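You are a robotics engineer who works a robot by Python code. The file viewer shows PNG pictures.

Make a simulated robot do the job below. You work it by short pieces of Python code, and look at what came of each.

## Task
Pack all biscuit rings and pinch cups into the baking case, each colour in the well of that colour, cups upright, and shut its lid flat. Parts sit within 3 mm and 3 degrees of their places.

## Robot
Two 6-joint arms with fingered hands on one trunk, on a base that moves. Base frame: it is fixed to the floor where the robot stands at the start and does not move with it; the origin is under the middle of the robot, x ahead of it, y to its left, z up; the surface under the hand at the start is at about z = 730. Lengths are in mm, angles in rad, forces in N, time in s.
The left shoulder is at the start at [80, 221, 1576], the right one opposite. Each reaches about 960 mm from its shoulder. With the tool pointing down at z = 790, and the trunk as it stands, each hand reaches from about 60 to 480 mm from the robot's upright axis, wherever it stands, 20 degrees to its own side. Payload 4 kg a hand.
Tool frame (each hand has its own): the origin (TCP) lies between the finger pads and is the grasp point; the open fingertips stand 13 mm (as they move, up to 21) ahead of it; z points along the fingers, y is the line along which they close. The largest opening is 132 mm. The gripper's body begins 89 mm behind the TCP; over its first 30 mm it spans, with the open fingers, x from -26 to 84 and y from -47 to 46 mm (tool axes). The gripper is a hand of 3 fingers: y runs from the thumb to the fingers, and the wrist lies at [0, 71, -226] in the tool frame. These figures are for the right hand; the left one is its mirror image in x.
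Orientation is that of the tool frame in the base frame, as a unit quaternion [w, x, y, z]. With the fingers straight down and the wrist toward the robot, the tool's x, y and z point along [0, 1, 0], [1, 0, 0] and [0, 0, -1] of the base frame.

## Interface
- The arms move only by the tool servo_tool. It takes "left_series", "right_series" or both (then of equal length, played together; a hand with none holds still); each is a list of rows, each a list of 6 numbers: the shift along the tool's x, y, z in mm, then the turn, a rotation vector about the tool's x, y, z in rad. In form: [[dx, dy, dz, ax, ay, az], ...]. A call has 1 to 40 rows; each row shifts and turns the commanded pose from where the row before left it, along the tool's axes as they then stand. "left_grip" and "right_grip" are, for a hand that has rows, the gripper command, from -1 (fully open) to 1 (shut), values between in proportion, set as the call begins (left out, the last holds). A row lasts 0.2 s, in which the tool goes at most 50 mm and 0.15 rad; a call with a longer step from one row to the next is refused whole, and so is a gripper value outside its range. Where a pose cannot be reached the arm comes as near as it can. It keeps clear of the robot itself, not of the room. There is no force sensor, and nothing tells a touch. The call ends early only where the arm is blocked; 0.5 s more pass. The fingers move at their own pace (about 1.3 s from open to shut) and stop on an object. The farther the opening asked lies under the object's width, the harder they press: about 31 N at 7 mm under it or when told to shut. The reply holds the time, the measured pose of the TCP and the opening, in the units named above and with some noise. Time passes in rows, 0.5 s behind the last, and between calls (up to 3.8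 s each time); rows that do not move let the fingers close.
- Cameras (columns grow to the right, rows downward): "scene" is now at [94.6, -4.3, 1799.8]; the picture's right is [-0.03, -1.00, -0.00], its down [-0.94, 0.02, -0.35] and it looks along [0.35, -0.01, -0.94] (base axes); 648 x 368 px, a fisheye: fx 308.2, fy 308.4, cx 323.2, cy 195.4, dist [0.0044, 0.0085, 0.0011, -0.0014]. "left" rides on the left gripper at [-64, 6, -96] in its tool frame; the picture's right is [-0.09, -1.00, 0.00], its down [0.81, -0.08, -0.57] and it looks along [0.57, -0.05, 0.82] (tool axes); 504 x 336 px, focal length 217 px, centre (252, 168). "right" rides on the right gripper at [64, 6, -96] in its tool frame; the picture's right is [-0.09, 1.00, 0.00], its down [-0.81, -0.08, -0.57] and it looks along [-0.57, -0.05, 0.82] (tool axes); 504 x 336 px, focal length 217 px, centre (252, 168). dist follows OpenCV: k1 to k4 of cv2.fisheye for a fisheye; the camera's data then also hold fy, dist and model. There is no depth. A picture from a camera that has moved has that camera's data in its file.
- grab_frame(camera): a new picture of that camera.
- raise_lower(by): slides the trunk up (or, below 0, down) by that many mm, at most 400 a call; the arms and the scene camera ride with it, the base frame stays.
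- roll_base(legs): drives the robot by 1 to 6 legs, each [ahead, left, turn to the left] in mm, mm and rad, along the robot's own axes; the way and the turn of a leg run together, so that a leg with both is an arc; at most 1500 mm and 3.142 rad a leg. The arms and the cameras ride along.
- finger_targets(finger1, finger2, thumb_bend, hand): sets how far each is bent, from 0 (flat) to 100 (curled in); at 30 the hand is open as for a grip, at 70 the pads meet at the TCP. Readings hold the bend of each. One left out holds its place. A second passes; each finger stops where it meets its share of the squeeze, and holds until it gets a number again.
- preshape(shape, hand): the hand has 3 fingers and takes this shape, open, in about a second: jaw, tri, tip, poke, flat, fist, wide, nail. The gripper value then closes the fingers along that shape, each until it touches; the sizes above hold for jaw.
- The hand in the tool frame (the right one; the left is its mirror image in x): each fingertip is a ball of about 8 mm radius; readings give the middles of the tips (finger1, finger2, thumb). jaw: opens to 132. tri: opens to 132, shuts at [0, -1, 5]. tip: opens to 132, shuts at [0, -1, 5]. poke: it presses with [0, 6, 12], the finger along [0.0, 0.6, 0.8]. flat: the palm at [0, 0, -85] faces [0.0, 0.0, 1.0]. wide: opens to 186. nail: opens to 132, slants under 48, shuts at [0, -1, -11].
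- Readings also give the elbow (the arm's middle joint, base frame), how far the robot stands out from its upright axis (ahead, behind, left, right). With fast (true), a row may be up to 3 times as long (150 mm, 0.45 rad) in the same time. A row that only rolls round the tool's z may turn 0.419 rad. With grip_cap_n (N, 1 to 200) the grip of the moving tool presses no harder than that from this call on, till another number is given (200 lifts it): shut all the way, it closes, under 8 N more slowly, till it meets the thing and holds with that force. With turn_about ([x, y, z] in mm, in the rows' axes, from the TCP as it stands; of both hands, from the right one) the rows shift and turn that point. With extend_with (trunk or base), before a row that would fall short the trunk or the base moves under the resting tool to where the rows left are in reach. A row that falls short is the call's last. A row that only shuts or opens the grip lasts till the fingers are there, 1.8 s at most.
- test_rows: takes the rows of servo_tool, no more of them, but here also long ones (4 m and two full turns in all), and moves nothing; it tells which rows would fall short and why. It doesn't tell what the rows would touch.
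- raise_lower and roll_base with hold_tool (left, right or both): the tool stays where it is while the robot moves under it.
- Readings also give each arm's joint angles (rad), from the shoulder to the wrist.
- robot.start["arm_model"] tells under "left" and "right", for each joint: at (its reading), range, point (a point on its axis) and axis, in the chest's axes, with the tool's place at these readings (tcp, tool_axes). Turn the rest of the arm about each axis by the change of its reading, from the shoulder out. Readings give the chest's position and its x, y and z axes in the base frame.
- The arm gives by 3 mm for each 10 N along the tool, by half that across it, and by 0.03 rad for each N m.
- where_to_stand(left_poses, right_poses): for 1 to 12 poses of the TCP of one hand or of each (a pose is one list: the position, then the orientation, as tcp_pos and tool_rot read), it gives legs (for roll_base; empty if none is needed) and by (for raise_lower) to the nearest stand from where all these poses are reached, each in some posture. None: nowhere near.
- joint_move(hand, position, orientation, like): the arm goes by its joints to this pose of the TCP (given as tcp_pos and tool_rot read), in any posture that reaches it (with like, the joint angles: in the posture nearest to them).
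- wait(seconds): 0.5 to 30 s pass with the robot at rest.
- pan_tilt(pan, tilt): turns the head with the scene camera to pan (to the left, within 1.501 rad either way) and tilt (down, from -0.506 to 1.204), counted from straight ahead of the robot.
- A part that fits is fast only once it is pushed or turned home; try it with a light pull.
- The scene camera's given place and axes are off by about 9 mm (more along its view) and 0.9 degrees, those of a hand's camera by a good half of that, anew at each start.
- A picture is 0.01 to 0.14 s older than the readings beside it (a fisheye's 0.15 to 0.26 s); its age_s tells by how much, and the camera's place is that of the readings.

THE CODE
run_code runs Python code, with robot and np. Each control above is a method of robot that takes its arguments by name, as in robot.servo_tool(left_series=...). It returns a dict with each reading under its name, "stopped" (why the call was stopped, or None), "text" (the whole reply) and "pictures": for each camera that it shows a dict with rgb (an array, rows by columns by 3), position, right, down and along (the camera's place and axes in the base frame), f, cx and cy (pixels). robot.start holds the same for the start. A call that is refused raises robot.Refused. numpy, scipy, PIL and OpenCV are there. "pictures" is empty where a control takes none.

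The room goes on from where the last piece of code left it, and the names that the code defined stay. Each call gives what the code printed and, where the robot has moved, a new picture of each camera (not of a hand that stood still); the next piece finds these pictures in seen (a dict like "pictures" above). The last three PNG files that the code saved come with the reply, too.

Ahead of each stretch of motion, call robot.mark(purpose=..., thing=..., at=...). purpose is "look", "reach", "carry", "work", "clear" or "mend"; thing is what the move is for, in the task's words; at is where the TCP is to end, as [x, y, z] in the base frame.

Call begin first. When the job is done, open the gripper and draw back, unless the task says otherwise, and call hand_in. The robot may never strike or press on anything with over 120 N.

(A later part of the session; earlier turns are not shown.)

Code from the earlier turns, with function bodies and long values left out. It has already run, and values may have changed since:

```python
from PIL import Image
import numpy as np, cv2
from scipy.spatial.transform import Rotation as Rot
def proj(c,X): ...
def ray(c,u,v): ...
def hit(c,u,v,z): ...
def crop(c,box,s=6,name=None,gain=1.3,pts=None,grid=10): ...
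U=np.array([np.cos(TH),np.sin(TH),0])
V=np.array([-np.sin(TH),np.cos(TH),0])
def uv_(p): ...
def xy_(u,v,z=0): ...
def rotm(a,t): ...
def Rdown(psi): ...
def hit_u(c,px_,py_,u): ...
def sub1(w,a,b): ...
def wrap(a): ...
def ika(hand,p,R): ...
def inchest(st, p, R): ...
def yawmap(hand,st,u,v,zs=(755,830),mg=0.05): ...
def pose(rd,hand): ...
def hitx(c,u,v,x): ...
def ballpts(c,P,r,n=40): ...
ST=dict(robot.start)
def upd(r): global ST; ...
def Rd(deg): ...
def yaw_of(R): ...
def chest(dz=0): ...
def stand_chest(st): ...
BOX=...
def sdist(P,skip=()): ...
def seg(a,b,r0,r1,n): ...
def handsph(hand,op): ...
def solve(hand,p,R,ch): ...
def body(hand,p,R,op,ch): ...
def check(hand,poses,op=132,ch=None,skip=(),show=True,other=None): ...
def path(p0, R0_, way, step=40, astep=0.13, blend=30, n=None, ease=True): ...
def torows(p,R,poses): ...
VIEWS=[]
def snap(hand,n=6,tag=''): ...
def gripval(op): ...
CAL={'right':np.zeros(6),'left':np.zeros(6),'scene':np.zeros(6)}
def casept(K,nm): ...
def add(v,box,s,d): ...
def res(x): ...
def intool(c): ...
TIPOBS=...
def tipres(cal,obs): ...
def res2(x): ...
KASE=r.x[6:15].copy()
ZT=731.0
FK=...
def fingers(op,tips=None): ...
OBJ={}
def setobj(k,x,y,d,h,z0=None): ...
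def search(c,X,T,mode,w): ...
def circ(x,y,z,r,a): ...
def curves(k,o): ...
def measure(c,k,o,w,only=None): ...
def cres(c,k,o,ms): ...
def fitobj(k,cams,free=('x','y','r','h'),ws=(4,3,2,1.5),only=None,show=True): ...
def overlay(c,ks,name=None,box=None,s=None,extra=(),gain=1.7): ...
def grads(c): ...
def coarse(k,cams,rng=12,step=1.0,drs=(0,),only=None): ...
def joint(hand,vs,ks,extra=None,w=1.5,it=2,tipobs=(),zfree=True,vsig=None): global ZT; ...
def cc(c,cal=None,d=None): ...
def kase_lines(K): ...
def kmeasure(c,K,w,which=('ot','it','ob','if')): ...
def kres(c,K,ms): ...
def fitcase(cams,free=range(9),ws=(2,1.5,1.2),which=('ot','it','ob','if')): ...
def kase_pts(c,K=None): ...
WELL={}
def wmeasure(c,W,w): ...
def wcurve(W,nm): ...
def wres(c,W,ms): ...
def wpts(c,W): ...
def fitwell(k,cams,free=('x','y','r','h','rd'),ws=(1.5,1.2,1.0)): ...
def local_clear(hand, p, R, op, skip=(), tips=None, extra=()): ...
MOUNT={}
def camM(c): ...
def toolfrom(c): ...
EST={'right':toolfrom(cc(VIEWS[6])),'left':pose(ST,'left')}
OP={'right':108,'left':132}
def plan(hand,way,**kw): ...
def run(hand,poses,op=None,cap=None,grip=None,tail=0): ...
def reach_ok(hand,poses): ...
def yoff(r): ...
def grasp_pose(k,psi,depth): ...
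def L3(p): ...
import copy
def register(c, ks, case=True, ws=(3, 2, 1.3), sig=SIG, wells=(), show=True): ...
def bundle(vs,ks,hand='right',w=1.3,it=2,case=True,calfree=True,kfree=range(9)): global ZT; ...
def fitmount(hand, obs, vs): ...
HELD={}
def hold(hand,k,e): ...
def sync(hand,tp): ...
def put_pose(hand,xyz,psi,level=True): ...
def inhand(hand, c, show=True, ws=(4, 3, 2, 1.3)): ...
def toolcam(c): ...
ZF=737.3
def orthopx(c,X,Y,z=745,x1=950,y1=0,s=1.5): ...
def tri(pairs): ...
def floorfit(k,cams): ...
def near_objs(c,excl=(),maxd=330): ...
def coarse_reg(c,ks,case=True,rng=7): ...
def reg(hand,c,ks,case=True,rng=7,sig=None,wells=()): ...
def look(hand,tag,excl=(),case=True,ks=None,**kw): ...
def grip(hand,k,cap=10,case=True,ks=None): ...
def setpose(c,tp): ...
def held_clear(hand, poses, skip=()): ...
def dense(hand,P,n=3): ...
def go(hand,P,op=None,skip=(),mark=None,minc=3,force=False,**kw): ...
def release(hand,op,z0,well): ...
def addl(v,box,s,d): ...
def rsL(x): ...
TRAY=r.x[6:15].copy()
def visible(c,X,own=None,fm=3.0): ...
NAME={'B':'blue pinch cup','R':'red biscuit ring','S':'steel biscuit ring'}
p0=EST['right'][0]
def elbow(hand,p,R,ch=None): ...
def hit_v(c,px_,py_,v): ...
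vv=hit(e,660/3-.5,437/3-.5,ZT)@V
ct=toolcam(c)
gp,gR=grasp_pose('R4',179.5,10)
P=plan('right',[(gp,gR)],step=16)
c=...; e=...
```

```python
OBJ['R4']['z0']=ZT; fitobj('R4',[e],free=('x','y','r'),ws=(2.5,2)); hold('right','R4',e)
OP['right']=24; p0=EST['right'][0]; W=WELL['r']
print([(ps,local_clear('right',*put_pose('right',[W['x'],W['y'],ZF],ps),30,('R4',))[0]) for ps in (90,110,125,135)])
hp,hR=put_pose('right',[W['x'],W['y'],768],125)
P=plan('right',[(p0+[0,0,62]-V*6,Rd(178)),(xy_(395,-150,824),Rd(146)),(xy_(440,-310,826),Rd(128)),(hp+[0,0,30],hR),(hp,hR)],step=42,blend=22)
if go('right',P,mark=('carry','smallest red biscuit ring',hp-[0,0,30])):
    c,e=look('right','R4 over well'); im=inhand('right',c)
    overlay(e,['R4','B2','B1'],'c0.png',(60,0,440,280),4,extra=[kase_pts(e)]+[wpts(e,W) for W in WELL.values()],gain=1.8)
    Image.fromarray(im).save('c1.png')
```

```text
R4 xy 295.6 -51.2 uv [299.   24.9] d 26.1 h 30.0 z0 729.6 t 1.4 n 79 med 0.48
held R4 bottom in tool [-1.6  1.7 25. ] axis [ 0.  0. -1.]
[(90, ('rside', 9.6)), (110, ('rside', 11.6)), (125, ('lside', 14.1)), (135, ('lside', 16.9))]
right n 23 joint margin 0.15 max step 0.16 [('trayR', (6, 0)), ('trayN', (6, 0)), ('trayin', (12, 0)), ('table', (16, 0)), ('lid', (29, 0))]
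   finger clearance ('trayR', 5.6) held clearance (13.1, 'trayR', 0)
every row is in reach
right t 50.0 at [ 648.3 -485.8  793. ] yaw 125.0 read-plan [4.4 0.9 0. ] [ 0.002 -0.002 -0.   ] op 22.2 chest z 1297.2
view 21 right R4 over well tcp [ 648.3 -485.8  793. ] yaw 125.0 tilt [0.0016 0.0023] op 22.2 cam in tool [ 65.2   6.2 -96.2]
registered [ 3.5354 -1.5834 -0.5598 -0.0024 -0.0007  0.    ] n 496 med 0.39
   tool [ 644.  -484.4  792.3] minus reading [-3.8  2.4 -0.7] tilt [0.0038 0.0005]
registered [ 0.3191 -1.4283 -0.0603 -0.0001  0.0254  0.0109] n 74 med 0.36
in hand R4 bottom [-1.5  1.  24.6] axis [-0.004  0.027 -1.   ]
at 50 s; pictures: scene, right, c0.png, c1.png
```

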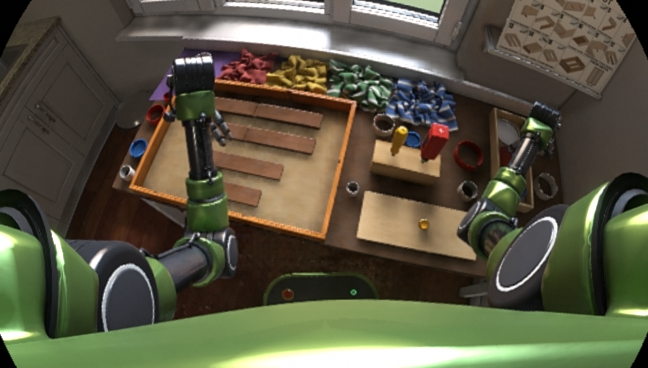

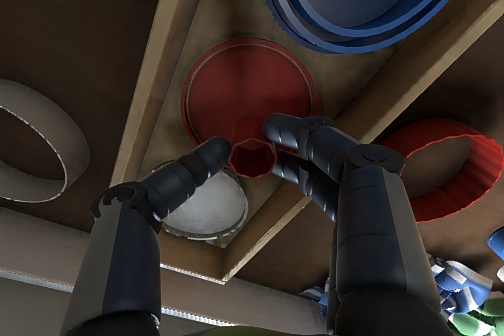

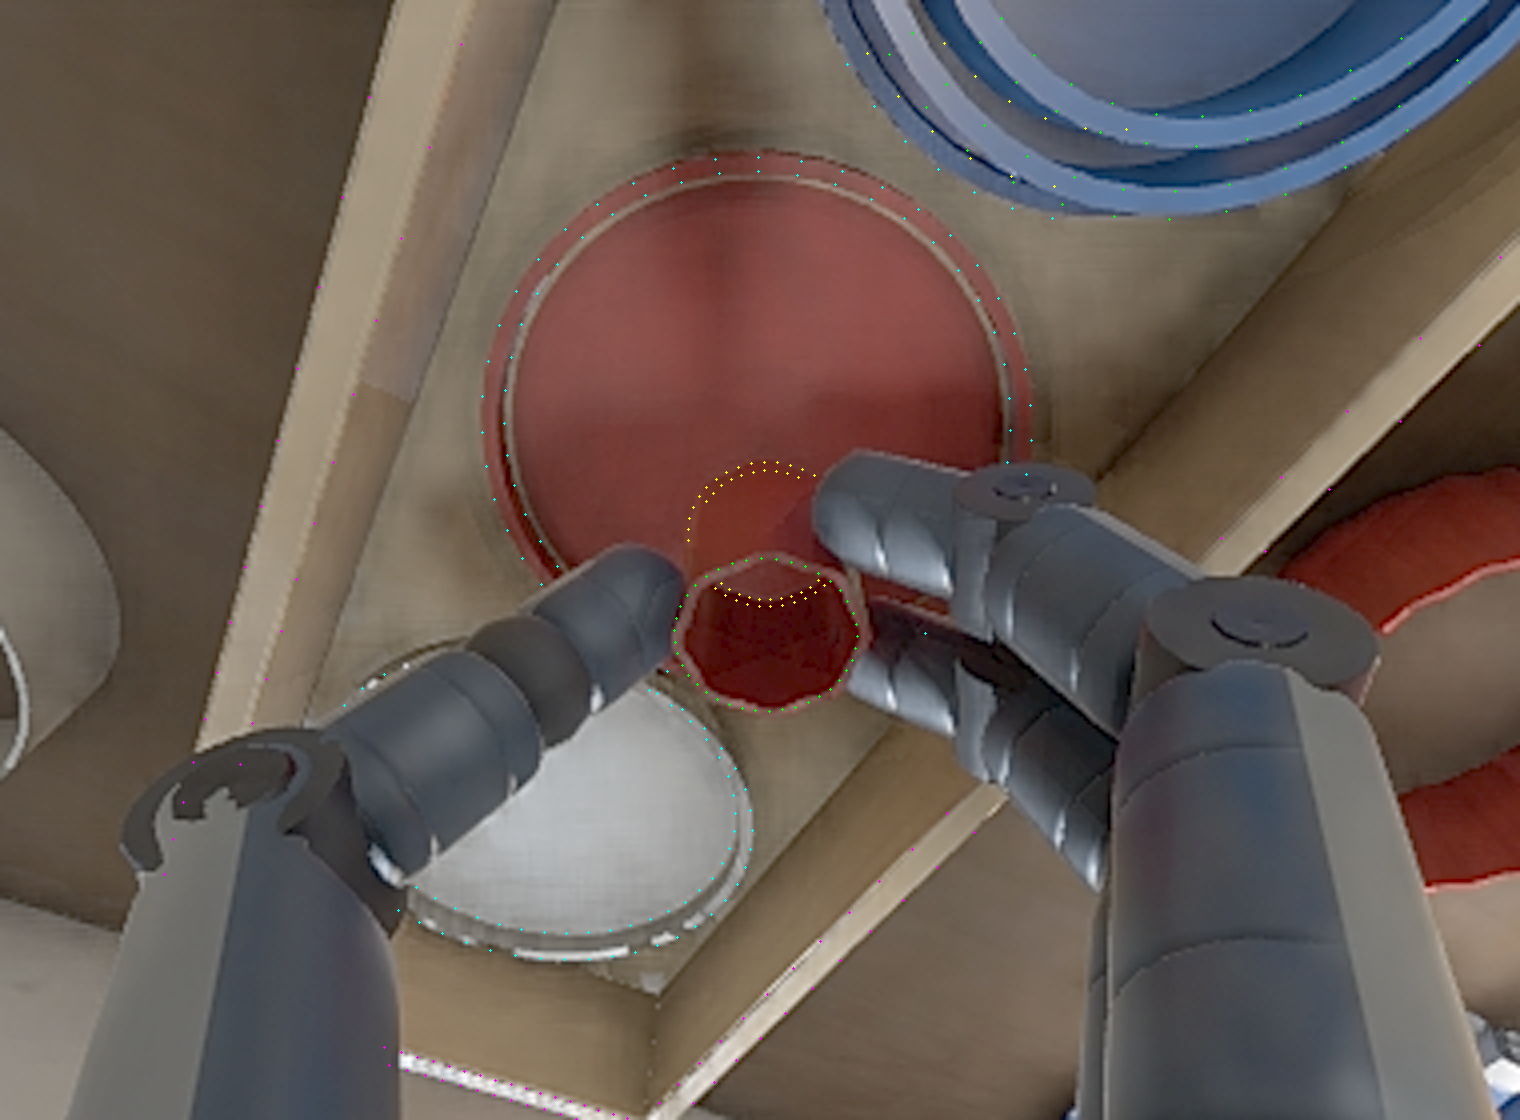

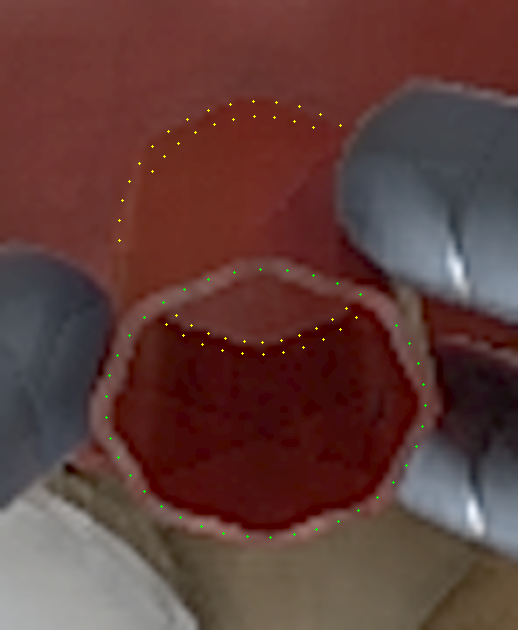

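```python
def wcurve(W,nm): return {'to':(W['r'],W['z0']+W['h']),'bo':(W['r'],W['z0']),'disc':(W['rd'],W['z0']+.3),'ti':(W['r']-W.get('t',2.5),W['z0']+W['h'])}[nm]
def wmeasure(c,W,w):
    out=[]; sz=W['r']*c['f']/np.linalg.norm(c['position']-[W['x'],W['y'],W['z0']]); a=np.linspace(0,2*np.pi,int(np.clip(sz*2.5,40,140)),endpoint=False)
    for nm in ('to','bo','disc'):
        r_,z=wcurve(W,nm); X=circ(W['x'],W['y'],z,r_,a); ok=visible(c,X+[0,0,1.]); dv=c['position']-X; face=(np.cos(a)*dv[:,0]+np.sin(a)*dv[:,1])/dv[:,2]
        ok&={'to':face<0.0,'bo':face>0.1,'disc':face<0.08}[nm]
        if ok.sum()<3: continue
        b=a[ok]; q,n,s=search(c,X[ok],np.c_[-np.sin(b),np.cos(b),0*b],2.5 if (nm=='disc' and W['c']!='s') else 'edge',w); g=s>1.2
        if g.sum()>2: out.append((nm,b[g],q[g],n[g],np.minimum(s[g]/5,1)**.5))
    return out
for k in WELL: WELL[k]['c']=k
def at(k,x,y,z0): return dict(OBJ[k],x=x,y=y,z0=z0)
tB1=xy_(356.3,-493.6); tB2=xy_(796.6,-340.4); tR4=xy_(299,24)
for v in (0,2,4,6,8,10,11,12,13,14,16,17,18,21):
    c_=VIEWS[v]; O=dict(OBJ); p,R=toolfrom(cc(c_))
    if v<10: O['B1']=at('B1',tB1[0],tB1[1],ZT)
    elif v<13: b=p+R@[-.5,.5,29.9]; O['B1']=at('B1',*b)
    if v<16: O['B2']=at('B2',tB2[0],tB2[1],ZT)
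    elif v<18: b=p+R@[-.6,1,27.8]; O['B2']=at('B2',*b)
    O['R4']=at('R4',tR4[0],tR4[1],ZT) if v<21 else dict(OBJ['R4'])
    c_['objs']=O
from scipy.sparse import lil_matrix
def bundle2(vs,ks,w=1.3,it=2,sig=np.repeat((1.5,0.002),3),calfree=('right',)):
    global ZT,ZF
    for _ in range(it):
        cams=[cc(VIEWS[v]) for v in vs]
        M={(v,k):(measure(c,k,OBJ[k],w) if c.get('objs',OBJ)[k] is OBJ[k] else []) for v,c in zip(vs,cams) for k in ks}
        MK={v:kmeasure(c,KASE,w) for v,c in zip(vs,cams)}; MW={(v,k):wmeasure(c,WELL[k],w) for v,c in zip(vs,cams) for k in 'brs'}
        no=13+4*len(ks); nk=no+9; nb=nk+12+2
        x0=np.r_[CAL['right'],CAL['left'],0,np.concatenate([[OBJ[k][f] for f in 'xyrh'] for k in ks]),KASE,np.concatenate([[WELL[k][f] for f in ('x','y','r','rd')] for k in 'brs']),WELL['b']['h'],WELL['b']['z0'],np.concatenate([VIEWS[v].get('dcal',np.zeros(6)) for v in vs])]
        def un(x):
            O={k:dict(OBJ[k],x=x[13+4*i],y=x[14+4*i],r=x[15+4*i],h=x[16+4*i],z0=OBJ[k]['z0']+x[12]) for i,k in enumerate(ks)}
            Ws={k:dict(WELL[k],x=x[nk+4*i],y=x[nk+4*i+1],r=x[nk+4*i+2],rd=x[nk+4*i+3],h=x[nb-2],z0=x[nb-1]) for i,k in enumerate('brs')}
            return O,x[no:nk],Ws
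        def parts(x):
            O,K,Ws=un(x); out=[]
            for j,v in enumerate(vs):
                c=cc(VIEWS[v],x[:6] if VIEWS[v]['hand']=='right' else x[6:12],x[nb+6*j:nb+6*j+6])
                out.append(np.concatenate([cres(c,k,O[k],M[v,k]) for k in ks if M[v,k]]+[kres(c,K,MK[v])]+[wres(c,Ws[k],MW[v,k]) for k in 'brs']+[x[nb+6*j:nb+6*j+6]/sig*1.0]))
            cs=np.concatenate([np.repeat((3,0.006) if h in calfree else (1e-2,1e-5),3) for h in ('right','left')])
            out.append(np.r_[(x[:12]-x0[:12])/cs,(x[12:nb]-x0[12:nb])*0.02,(x[12])*3]); return out
        pp=parts(x0); S=lil_matrix((sum(map(len,pp)),len(x0)),dtype=int); i0=0
        for j,q in enumerate(pp):
            S[i0:i0+len(q),:nb]=1
            if j<len(vs): S[i0:i0+len(q),nb+6*j:nb+6*j+6]=1
            i0+=len(q)
        from scipy.optimize._numdiff import approx_derivative, group_columns
        x=x0.copy(); f=lambda x:np.concatenate(parts(x)); grp=group_columns(S.tocsr())
        for _2 in range(5):
            J=approx_derivative(f,x,method='2-point',abs_step=1e-5,sparsity=(S.tocsr(),grp)).toarray(); r_=f(x); wt=1/np.sqrt(1+(r_/0.4)**2)
            i0=0
            for j,q in enumerate(pp):
                i0+=len(q); wt[i0-(6 if j<len(vs) else len(q)):i0]=1
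            H=J.T@(J*wt[:,None]); x=x-np.linalg.solve(H+1e-9*np.diag(np.diag(H)),J.T@(wt*r_))
        CAL['right']=x[:6].copy(); CAL['left']=x[6:12].copy(); O,K,Ws=un(x); KASE[:]=K; ZT+=x[12]; ZF=x[nb-1]
        for k in ks: OBJ[k].update(O[k])
        for k in 'brs': WELL[k].update(Ws[k])
        for j,v in enumerate(vs): VIEWS[v]['dcal']=x[nb+6*j:nb+6*j+6].copy()
    pp=parts(x); print('cal',CAL['right'].round(4),CAL['left'].round(4),'ZT %.1f'%ZT)
    for j,v in enumerate(vs): print(v,VIEWS[v]['dcal'].round(4),len(pp[j]),'med %.2f'%np.median(abs(pp[j])))
    for k in ks: o=OBJ[k]; print(k,'uv',uv_([o['x'],o['y']]),'d %.1f h %.1f'%(2*o['r'],o['h']))
    print('case uv',uv_(KASE[:2]),'ang %.2f'%np.degrees(KASE[2]),KASE[3:].round(1))
    for k,W in WELL.items(): print('well',k,uv_([W['x'],W['y']]),'in case',(rotm([0,0,1],-KASE[2])[:2,:2]@(np.array([W['x'],W['y']])-KASE[:2])).round(1),'r %.1f rd %.1f h %.1f z0 %.1f'%(W['r'],W['rd'],W['h'],W['z0']))
SV=(copy.deepcopy(OBJ),copy.deepcopy(WELL),KASE.copy(),copy.deepcopy(CAL))
WELL['b']['rd']=46.9; WELL['r']['rd']=46.5; WELL['s']['rd']=49.5
BV=[0,2,4,6,8,10,11,12,13,16,17,18,21]
bundle2(BV,['R1','R2','R3','S1','S2','S3'],w=2.0,it=2); bundle2(BV,['R1','R2','R3','S1','S2','S3'],w=1.2,it=2)
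e=cc(VIEWS[21]); overlay(e,['B2','B1'],'c0.png',(60,0,440,280),4,extra=[kase_pts(e)]+[wpts(e,W) for W in WELL.values()],gain=1.8)
e=cc(VIEWS[18]); overlay(e,['B2','B1'],'c1.png',(60,20,440,320),4,extra=[kase_pts(e)]+[wpts(e,W) for W in WELL.values()],gain=1.8)
```

```text
cal [ 3.093   5.1158 -5.8631 -0.009  -0.0042 -0.0067] [ 2.7972 -0.7019 -3.9473 -0.0109  0.0042 -0.0015] ZT 729.6
0 [-0.0358  0.7724 -0.4097 -0.0003  0.0008  0.0001] 872 med 0.15
2 [-0.2276 -0.3684 -0.7642  0.0001  0.0004  0.0002] 1059 med 0.16
4 [-0.5621  0.4746  0.3248 -0.0008  0.0004 -0.0002] 1046 med 0.16
6 [ 0.2603 -0.6139  0.6621  0.0006 -0.0001  0.0005] 1048 med 0.16
8 [-0.4075 -0.5426  0.0627 -0.0009 -0.0001  0.0003] 399 med 0.24
10 [-0.4686  0.513   0.0535 -0.0003 -0.0007 -0.0004] 647 med 0.15
11 [-0.0227  0.6962  1.2303  0.0015  0.0003 -0.0001] 504 med 0.12
12 [ 0.5552 -0.7588 -0.3269  0.0002  0.0012 -0.0007] 479 med 0.14
13 [ 0.5618 -0.7828 -0.3479  0.      0.001  -0.0009] 479 med 0.13
16 [ 0.71   -0.02    0.4352  0.0004 -0.0008 -0.    ] 807 med 0.15
17 [-0.6449  0.765  -0.3898 -0.0003 -0.001   0.0001] 729 med 0.17
18 [-0.6084  0.688  -0.3985 -0.0003 -0.0011  0.    ] 755 med 0.18
21 [ 0.9601 -0.8149 -0.1521  0.0001 -0.0005  0.0014] 615 med 0.22
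R1 uv [ 614.2 -327.6] d 92.2 h 30.0
R2 uv [ 362.4 -632.2] d 81.0 h 29.9
R3 uv [ 461.3 -627.4] d 48.1 h 29.9
S1 uv [ 762.1 -640.2] d 97.8 h 29.8
S2 uv [ 580.  -634.7] d 86.8 h 30.0
S3 uv [ 490.9 -327.2] d 53.9 h 30.1
case uv [ 646.4 -486.2] ang -15.16 [173.3  67.8 776.1 730.6   7.6 737.1]
well b [ 538.6 -485.2] in case [-107.9   -0.1] r 50.2 rd 46.8 h 4.5 z0 737.3
well r [ 645.5 -486.4] in case [-0.9 -0.2] r 50.3 rd 46.9 h 4.5 z0 737.3
well s [ 756.4 -487.5] in case [110.   -0.2] r 54.3 rd 49.5 h 4.5 z0 737.3
cal [ 3.2293  5.1749 -5.883  -0.0088 -0.0048 -0.0057] [ 2.7972 -0.7019 -3.9473 -0.0109  0.0042 -0.0015] ZT 729.6
0 [-0.0005  0.8748 -0.4502 -0.0001  0.0008  0.0002] 861 med 0.14
2 [-0.1723 -0.3411 -0.7527  0.0002  0.0005  0.0001] 1047 med 0.15
4 [-0.4318  0.5747  0.3386 -0.0008  0.0005 -0.0003] 1038 med 0.15
6 [ 0.4025 -0.5415  0.6977  0.0006 -0.0001  0.0005] 1048 med 0.15
8 [-0.1807 -0.5708 -0.013  -0.0006 -0.0004  0.0002] 380 med 0.25
10 [-0.54    0.5141  0.0552 -0.0003 -0.0006 -0.0003] 640 med 0.14
11 [-0.0876  0.6737  1.2244  0.0015  0.0004 -0.0002] 497 med 0.12
12 [ 0.4871 -0.764  -0.3391  0.0003  0.0013 -0.0007] 472 med 0.14
13 [ 0.497  -0.8195 -0.3309 -0.      0.001  -0.0011] 468 med 0.13
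16 [ 0.6352 -0.057   0.466   0.0002 -0.0008  0.    ] 799 med 0.14
17 [-0.7066  0.7052 -0.3709 -0.0006 -0.001   0.    ] 723 med 0.15
18 [-0.6894  0.6231 -0.3769 -0.0006 -0.001   0.    ] 747 med 0.16
21 [ 0.7969 -0.8683 -0.1475  0.0001 -0.0006  0.0015] 602 med 0.23
R1 uv [ 614.4 -327.7] d 92.2 h 30.0
R2 uv [ 362.3 -632. ] d 81.0 h 29.9
R3 uv [ 461.1 -627.3] d 48.1 h 29.9
S1 uv [ 761.9 -640.5] d 97.8 h 29.8
S2 uv [ 579.8 -634.8] d 86.8 h 30.0
S3 uv [ 491.1 -327.1] d 54.0 h 30.1
case uv [ 646.4 -486.4] ang -15.23 [173.3  67.7 776.1 730.6   7.6 737.1]
well b [ 538.6 -485.3] in case [-107.9   -0.1] r 50.3 rd 46.8 h 4.1 z0 737.3
well r [ 645.5 -486.5] in case [-0.9 -0.2] r 50.3 rd 46.9 h 4.1 z0 737.3
well s [ 756.6 -487.7] in case [110.2  -0.2] r 54.6 rd 49.3 h 4.1 z0 737.3
at 50 s; pictures: c0.png, c1.png
```

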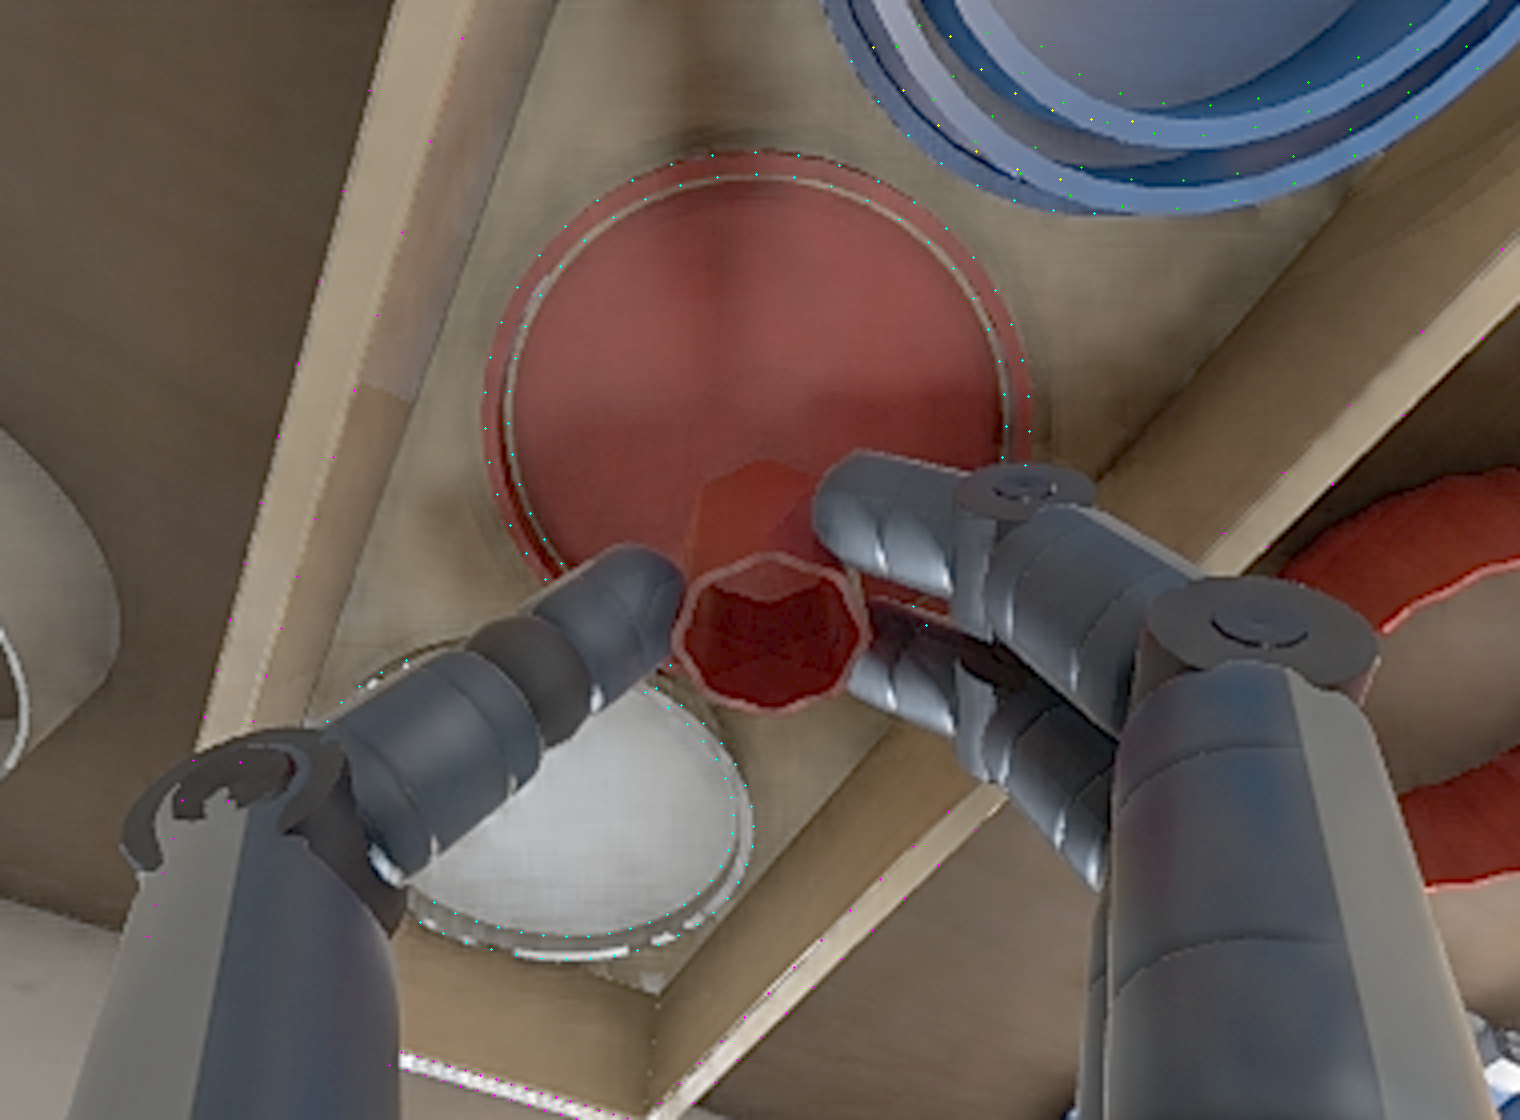

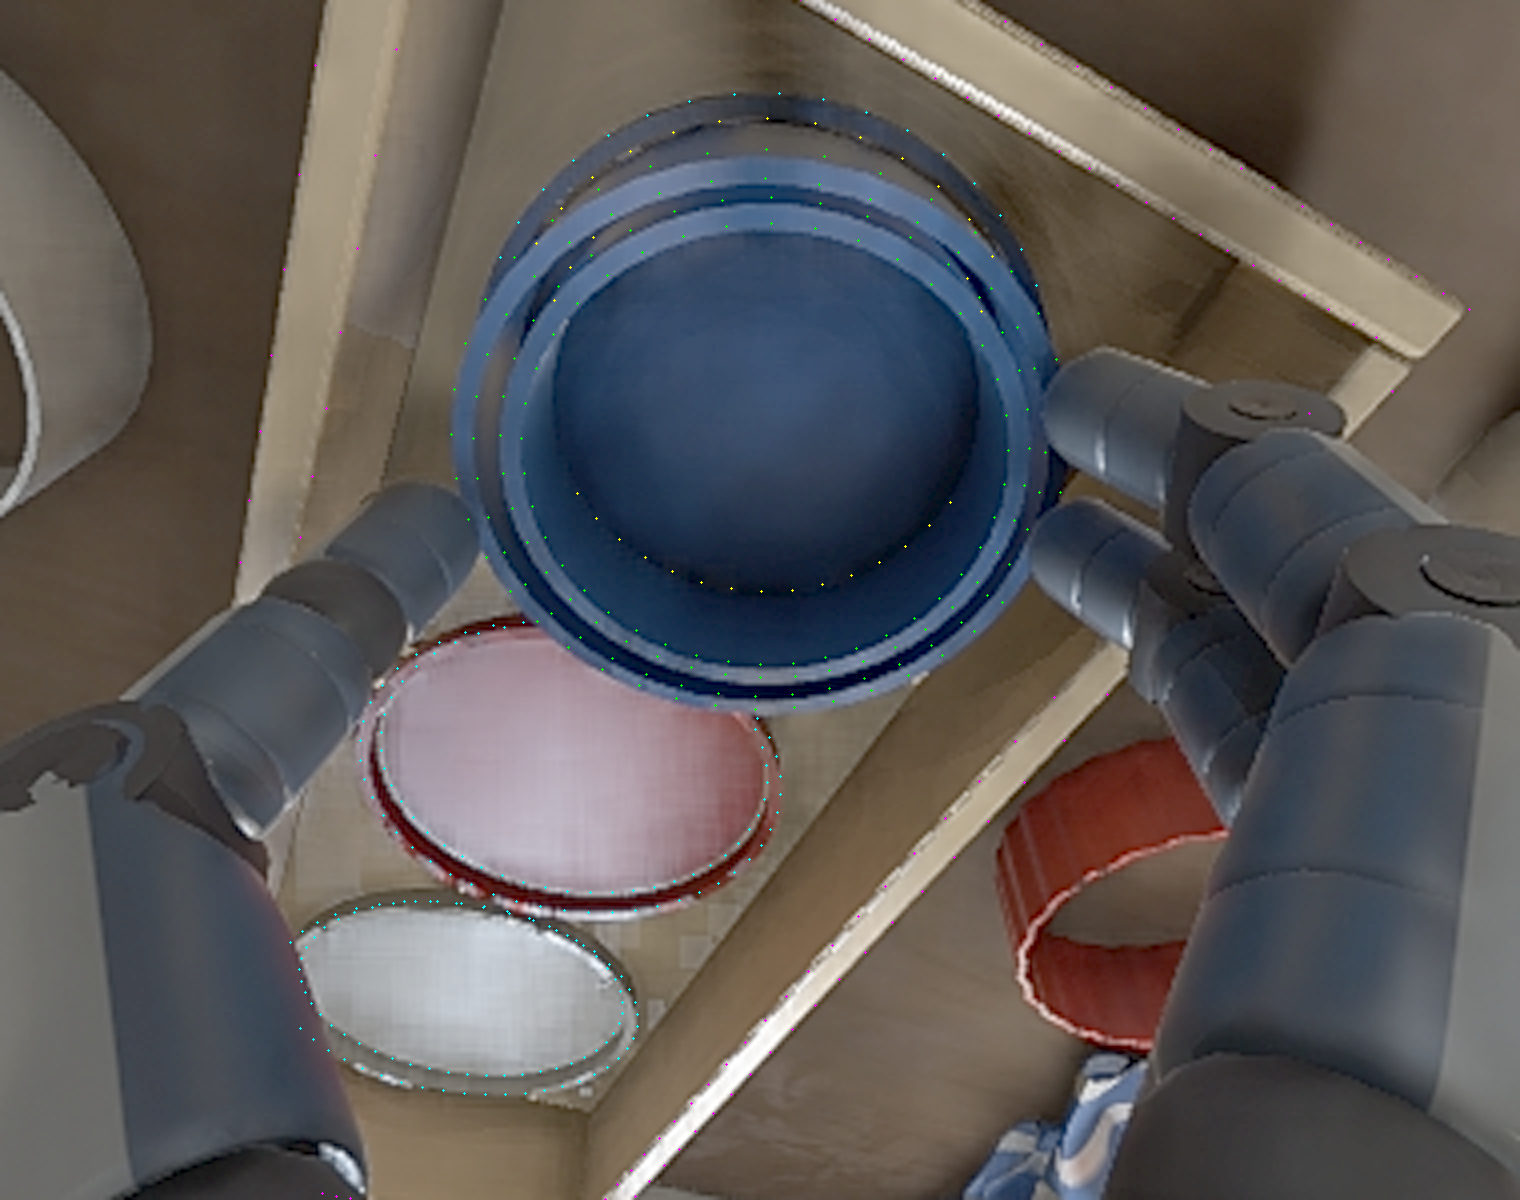

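```python
old=MOUNT['right']
t0,t1,M=fitmount('right',TIPOBS,BV); MOUNT['right']=(t1,M); print('was',old[0].round(1),Rot.from_matrix(M@old[1].T).as_rotvec().round(4))
for k,vs_ in (('B1',(13,18,21)),('B2',(18,21))):
    fitobj(k,[cc(VIEWS[v]) for v in vs_],free=('x','y','r','h'),ws=(3,2,1.3),only=('to','ti'))
    print(k,'off well',uv_([OBJ[k]['x']-WELL['b']['x'],OBJ[k]['y']-WELL['b']['y']]))
# check: gripped pieces should sit on the hand's middle plane
for v,k in ((9,'B1'),(15,'B2'),(20,'R4')):
    c_=dict(VIEWS[v]); c_['objs']={}; c_['kase']=KASE+np.r_[5000,np.zeros(8)]; keep=dict(OBJ[k]); tp=(np.array([300.,-900,1500]),Rd(0)); e_=setpose(c_,tp)
    b=tp[0]+tp[1]@{'B1':[-.5,.5,29.9],'B2':[-.6,1,27.8],'R4':[-1.5,1,24.6]}[k]; OBJ[k].update(x=b[0],y=b[1],z0=b[2]); e_['objs']={k:OBJ[k]}
    fitobj(k,[e_],free=('x','y','z0'),ws=(3,2,1.3),show=False); o=OBJ[k]; print(k,(tp[1].T@(np.array([o['x'],o['y'],o['z0']])-tp[0])).round(1),VIEWS[v]['tips'].tolist()); OBJ[k].update(keep)
c=VIEWS[21]; c.pop('objs'); e=cc(c); EST['right']=toolfrom(e); inhand('right',c); sync('right',EST['right'])
print('tool',uv_(EST['right'][0]),'tilt',EST['right'][1][:2,2].round(4),'R4 off well',uv_([OBJ['R4']['x']-WELL['r']['x'],OBJ['R4']['y']-WELL['r']['y'],OBJ['R4']['z0']]))
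```

```text
mount by readings [  63.5    9.8 -103. ] by tips [  62.7    8.1 -103.5] 0.49
was [  62.7    7.4 -103.7] [0.0006 0.0001 0.0085]
B1 xy 399.2 -605.3 uv [ 538.9 -485.2] d 92.8 h 31.4 z0 737.3 t 3.2 n 506 med 0.14
B1 off well [0.4 0.1]
B2 xy 398.1 -604.9 uv [ 537.7 -485. ] d 79.7 h 26.8 z0 742.0 t 3.1 n 298 med 0.12
B2 off well [-0.9  0.2]
B1 [-0.5  0.8 30.9] [[11.7, 52.0, 5.2], [-12.7, 53.2, 4.6], [0.0, -50.5, 3.7]]
B2 [-1.   1.2 28.5] [[11.3, 46.0, 5.0], [-11.9, 45.9, 5.4], [0.7, -43.8, 3.8]]
R4 [-1.5  1.7 24.9] [[11.7, 17.3, 5.4], [-13.1, 18.7, 5.6], [-0.4, -16.8, 2.6]]
registered [-2.2855 -0.8135 -0.6294 -0.0005  0.0175  0.0328] n 82 med 0.36
in hand R4 bottom [-1.6  0.8 25. ] axis [-0.005  0.033 -0.999]
tool [ 645.4 -485.4  793.1] tilt [0.0014 0.0008] R4 off well [  0.8   2.8 768. ]
at 50 s; pictures: none, as the robot has not moved
```

```python
def setdown(hand,well,psi,tgt=None,z=None,level=True,over=0.3,skip=(),minc=1,step=14,pre=12):
    W=WELL[well]; tgt=[W['x'],W['y']] if tgt is None else tgt; z=ZF if z is None else z
    fp,fR=put_pose(hand,[tgt[0],tgt[1],z-over],psi,level); dz=EST[hand][0][2]-fp[2]
    P=plan(hand,[(fp+[0,0,max(dz-pre,dz*.5)],fR),(fp,fR)],step=step,blend=3)
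    return go(hand,P,skip=skip,minc=minc)
def status(hand,well):
    k=HELD[hand]['k']; o=OBJ[k]; W=WELL[well]; print('   ',k,'off well (u,v,z)',uv_([o['x']-W['x'],o['y']-W['y'],o['z0']-ZF]),'axis',(EST[hand][1]@HELD[hand]['ax']).round(3))
def freeze(c): c['objs']={k:(o if o.get('good') and k not in [H['k'] for H in HELD.values()] and not o.get('gone') else dict(o)) for k,o in OBJ.items()}
def release(hand,op,z0,well,ks=None):
    k=HELD[hand]['k']; robot.mark(purpose='clear',thing=NAME[k[0]],at=L3(EST[hand][0]+[0,0,45]))
    run(hand,[],op=op,tail=1); OBJ[k]['z0']=z0; HELD.pop(hand)
    c=snap(hand,tag=k+' released'); hk=[H['k'] for H in HELD.values()]
    e=reg(hand,c,near_objs(c,[k]+hk) if ks is None else ks,wells=tuple('brs'),rng=3)
    coarse(k,[e],3,0.5,only=('top','to','ti')); fitobj(k,[e],free=('x','y'),ws=(2,1.5,1.2),only=('top','to','ti'))
    o=OBJ[k]; W=WELL[well]; print('   >>',k,'off well (u,v)',uv_([o['x']-W['x'],o['y']-W['y']]),'tips',ST[hand+'_fingertips']); o['good']=True; o['well']=well
    return c,e
HELD['right']['ax']=np.array([0,0.015,-1.])
if setdown('right','r',125):
    c,e=release('right',32,ZF,'r')
    overlay(e,['R4'],'c0.png',(60,0,440,280),4,extra=[kase_pts(e)]+[wpts(e,W) for W in WELL.values()],gain=1.9)
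```

```text
right n 4 joint margin 0.38 max step 0.03 [('table', (19, 3)), ('redtool', (120, 3)), ('ledge', (147, 0)), ('knob', (155, 3)), ('cloth', (165, 3))]
   finger clearance ('lside', 15.6) held clearance (41.8, 'lside', 0)
every row is in reach
right t 51.1 at [ 645.8 -488.4  763. ] yaw 125.1 read-plan [ 0.9 -0.2  1. ] [-0.001 -0.001  0.002] op 22.2 chest z 1297.2
right t 52.4 at [ 645.6 -488.1  762.5] yaw 125.1 read-plan [0.8 0.1 0.5] [-0.003 -0.001  0.002] op 32.9 chest z 1297.2
view 22 right R4 released tcp [ 645.6 -488.1  762.5] yaw 125.1 tilt [-0.0041  0.0115] op 32.9 cam in tool [ 64.2   5.2 -95.4]
registered [ 1.1055 -0.782  -0.0908 -0.0006 -0.0019 -0.0003] n 702 med 0.23
   tool [ 644.2 -487.5  761.9] minus reading [-1.2  0.9 -0.6] tilt [-0.0024  0.0121]
R4 xy 501.7 -632.4 uv [ 644.9 -485.5] d 26.1 h 30.0 z0 737.3 t 1.4 n 58 med 0.42
   >> R4 off well (u,v) [-0.6  1. ] tips [[12.4, 23.2, 5.2], [-12.1, 23.4, 5.1], [0.3, -24.0, 4.1]]
at 52 s; pictures: scene, right, c0.png
```

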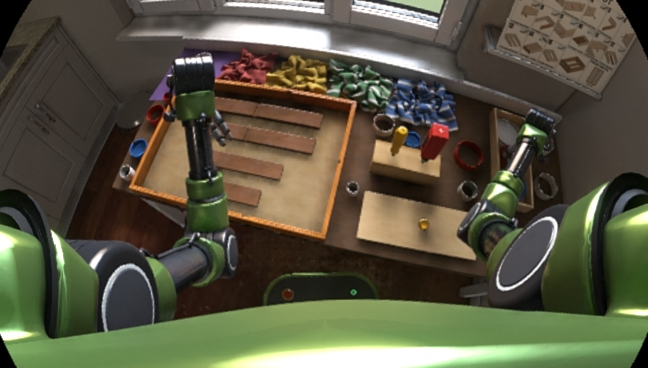

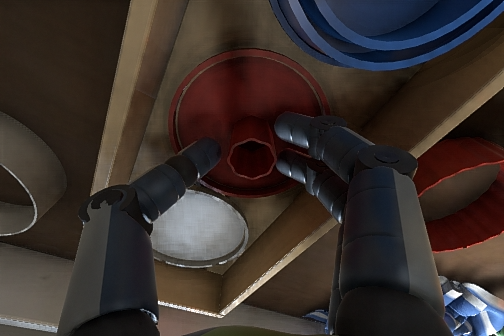

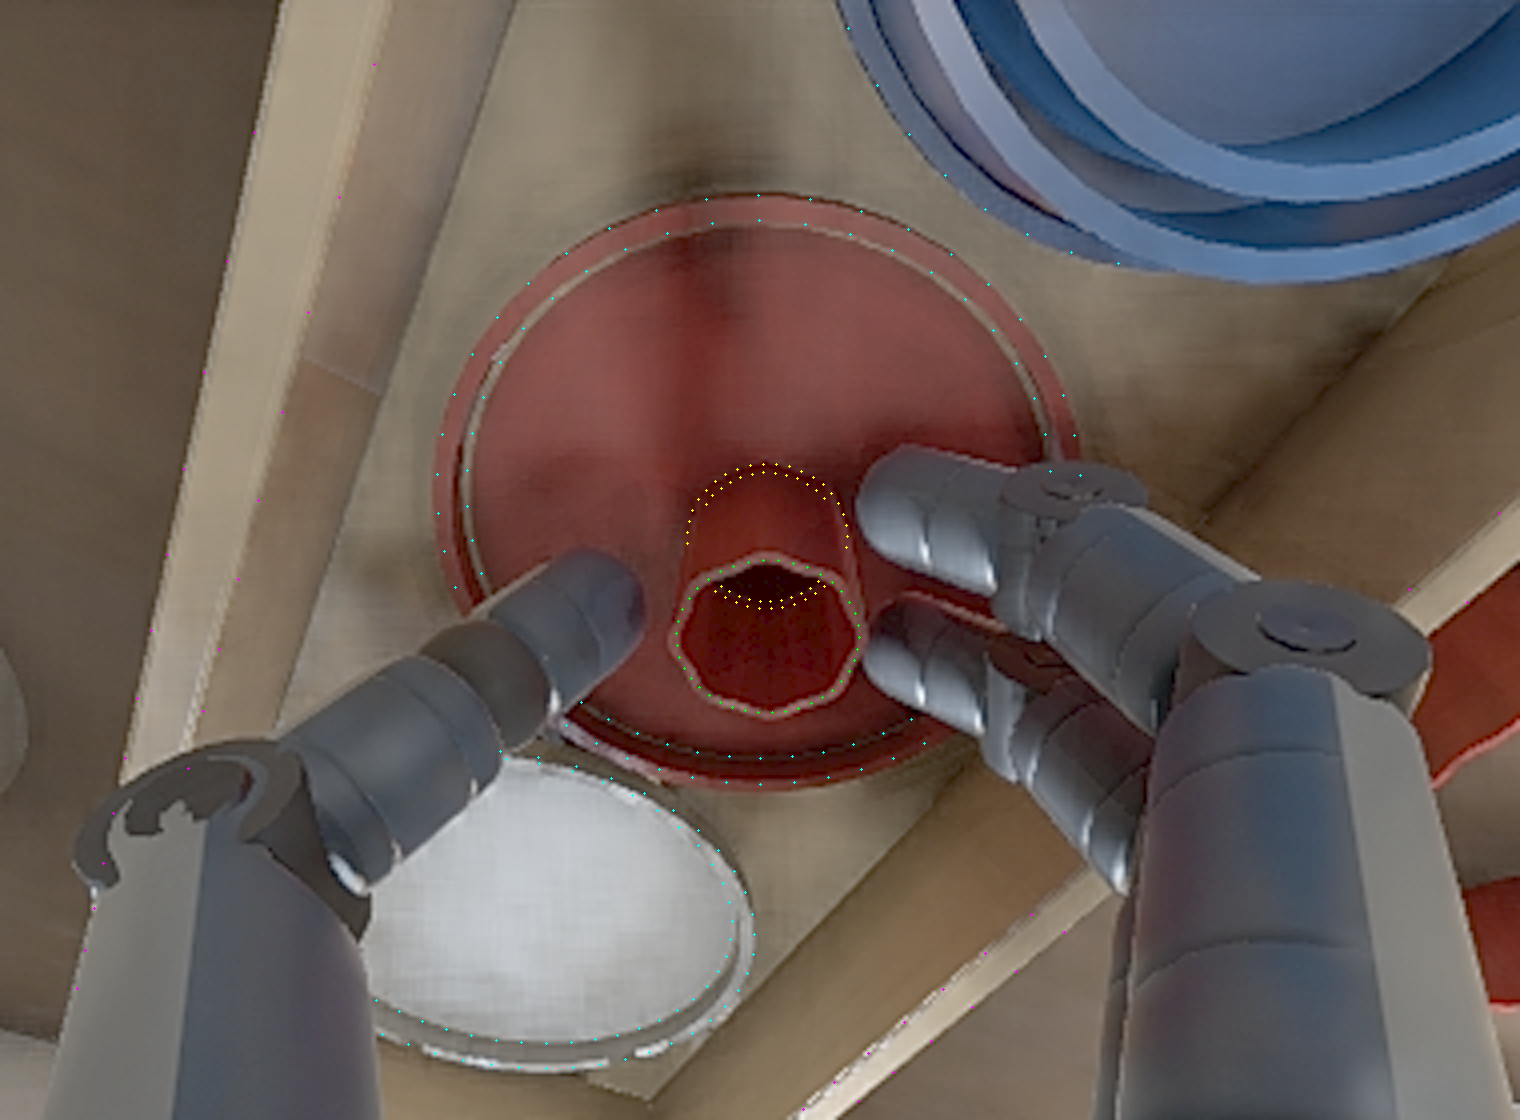

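```python
for k in WELL: WELL[k].update(h=6.0,t=2.6)
WELL['r'].update(r=50.7,rd=47.2); WELL['b'].update(r=50.9,rd=47.3); WELL['s'].update(r=53.8,rd=49.6)
def wpts2(c,W,n=90):
    a=np.linspace(0,2*np.pi,n,endpoint=False); out=[]
    for nm,col in (('to',(0,255,255)),('ti',(0,255,0)),('disc',(255,255,0)),('bo',(255,0,255))):
        r_,z=wcurve(W,nm); P=circ(W['x'],W['y'],z,r_,a); dv=c['position']-P; face=(np.cos(a)*dv[:,0]+np.sin(a)*dv[:,1])/dv[:,2]
        ok=visible(c,P+[0,0,1],None,0)&{'to':face<9,'ti':face<9,'disc':face<0.08,'bo':face>0.1}[nm]; out.append((proj(c,P[ok]),col))
    return out
crop(e,(140,130,330,280),8,'c0.png',2.0,sum([wpts2(e,W) for W in WELL.values()],[]),0)
e18=cc(VIEWS[18]); crop(e18,(125,160,275,305),10,'c1.png',1.6,sum([wpts2(e18,W,60) for W in WELL.values()],[]),0)
```

```text
at 52 s; pictures: c0.png, c1.png
```

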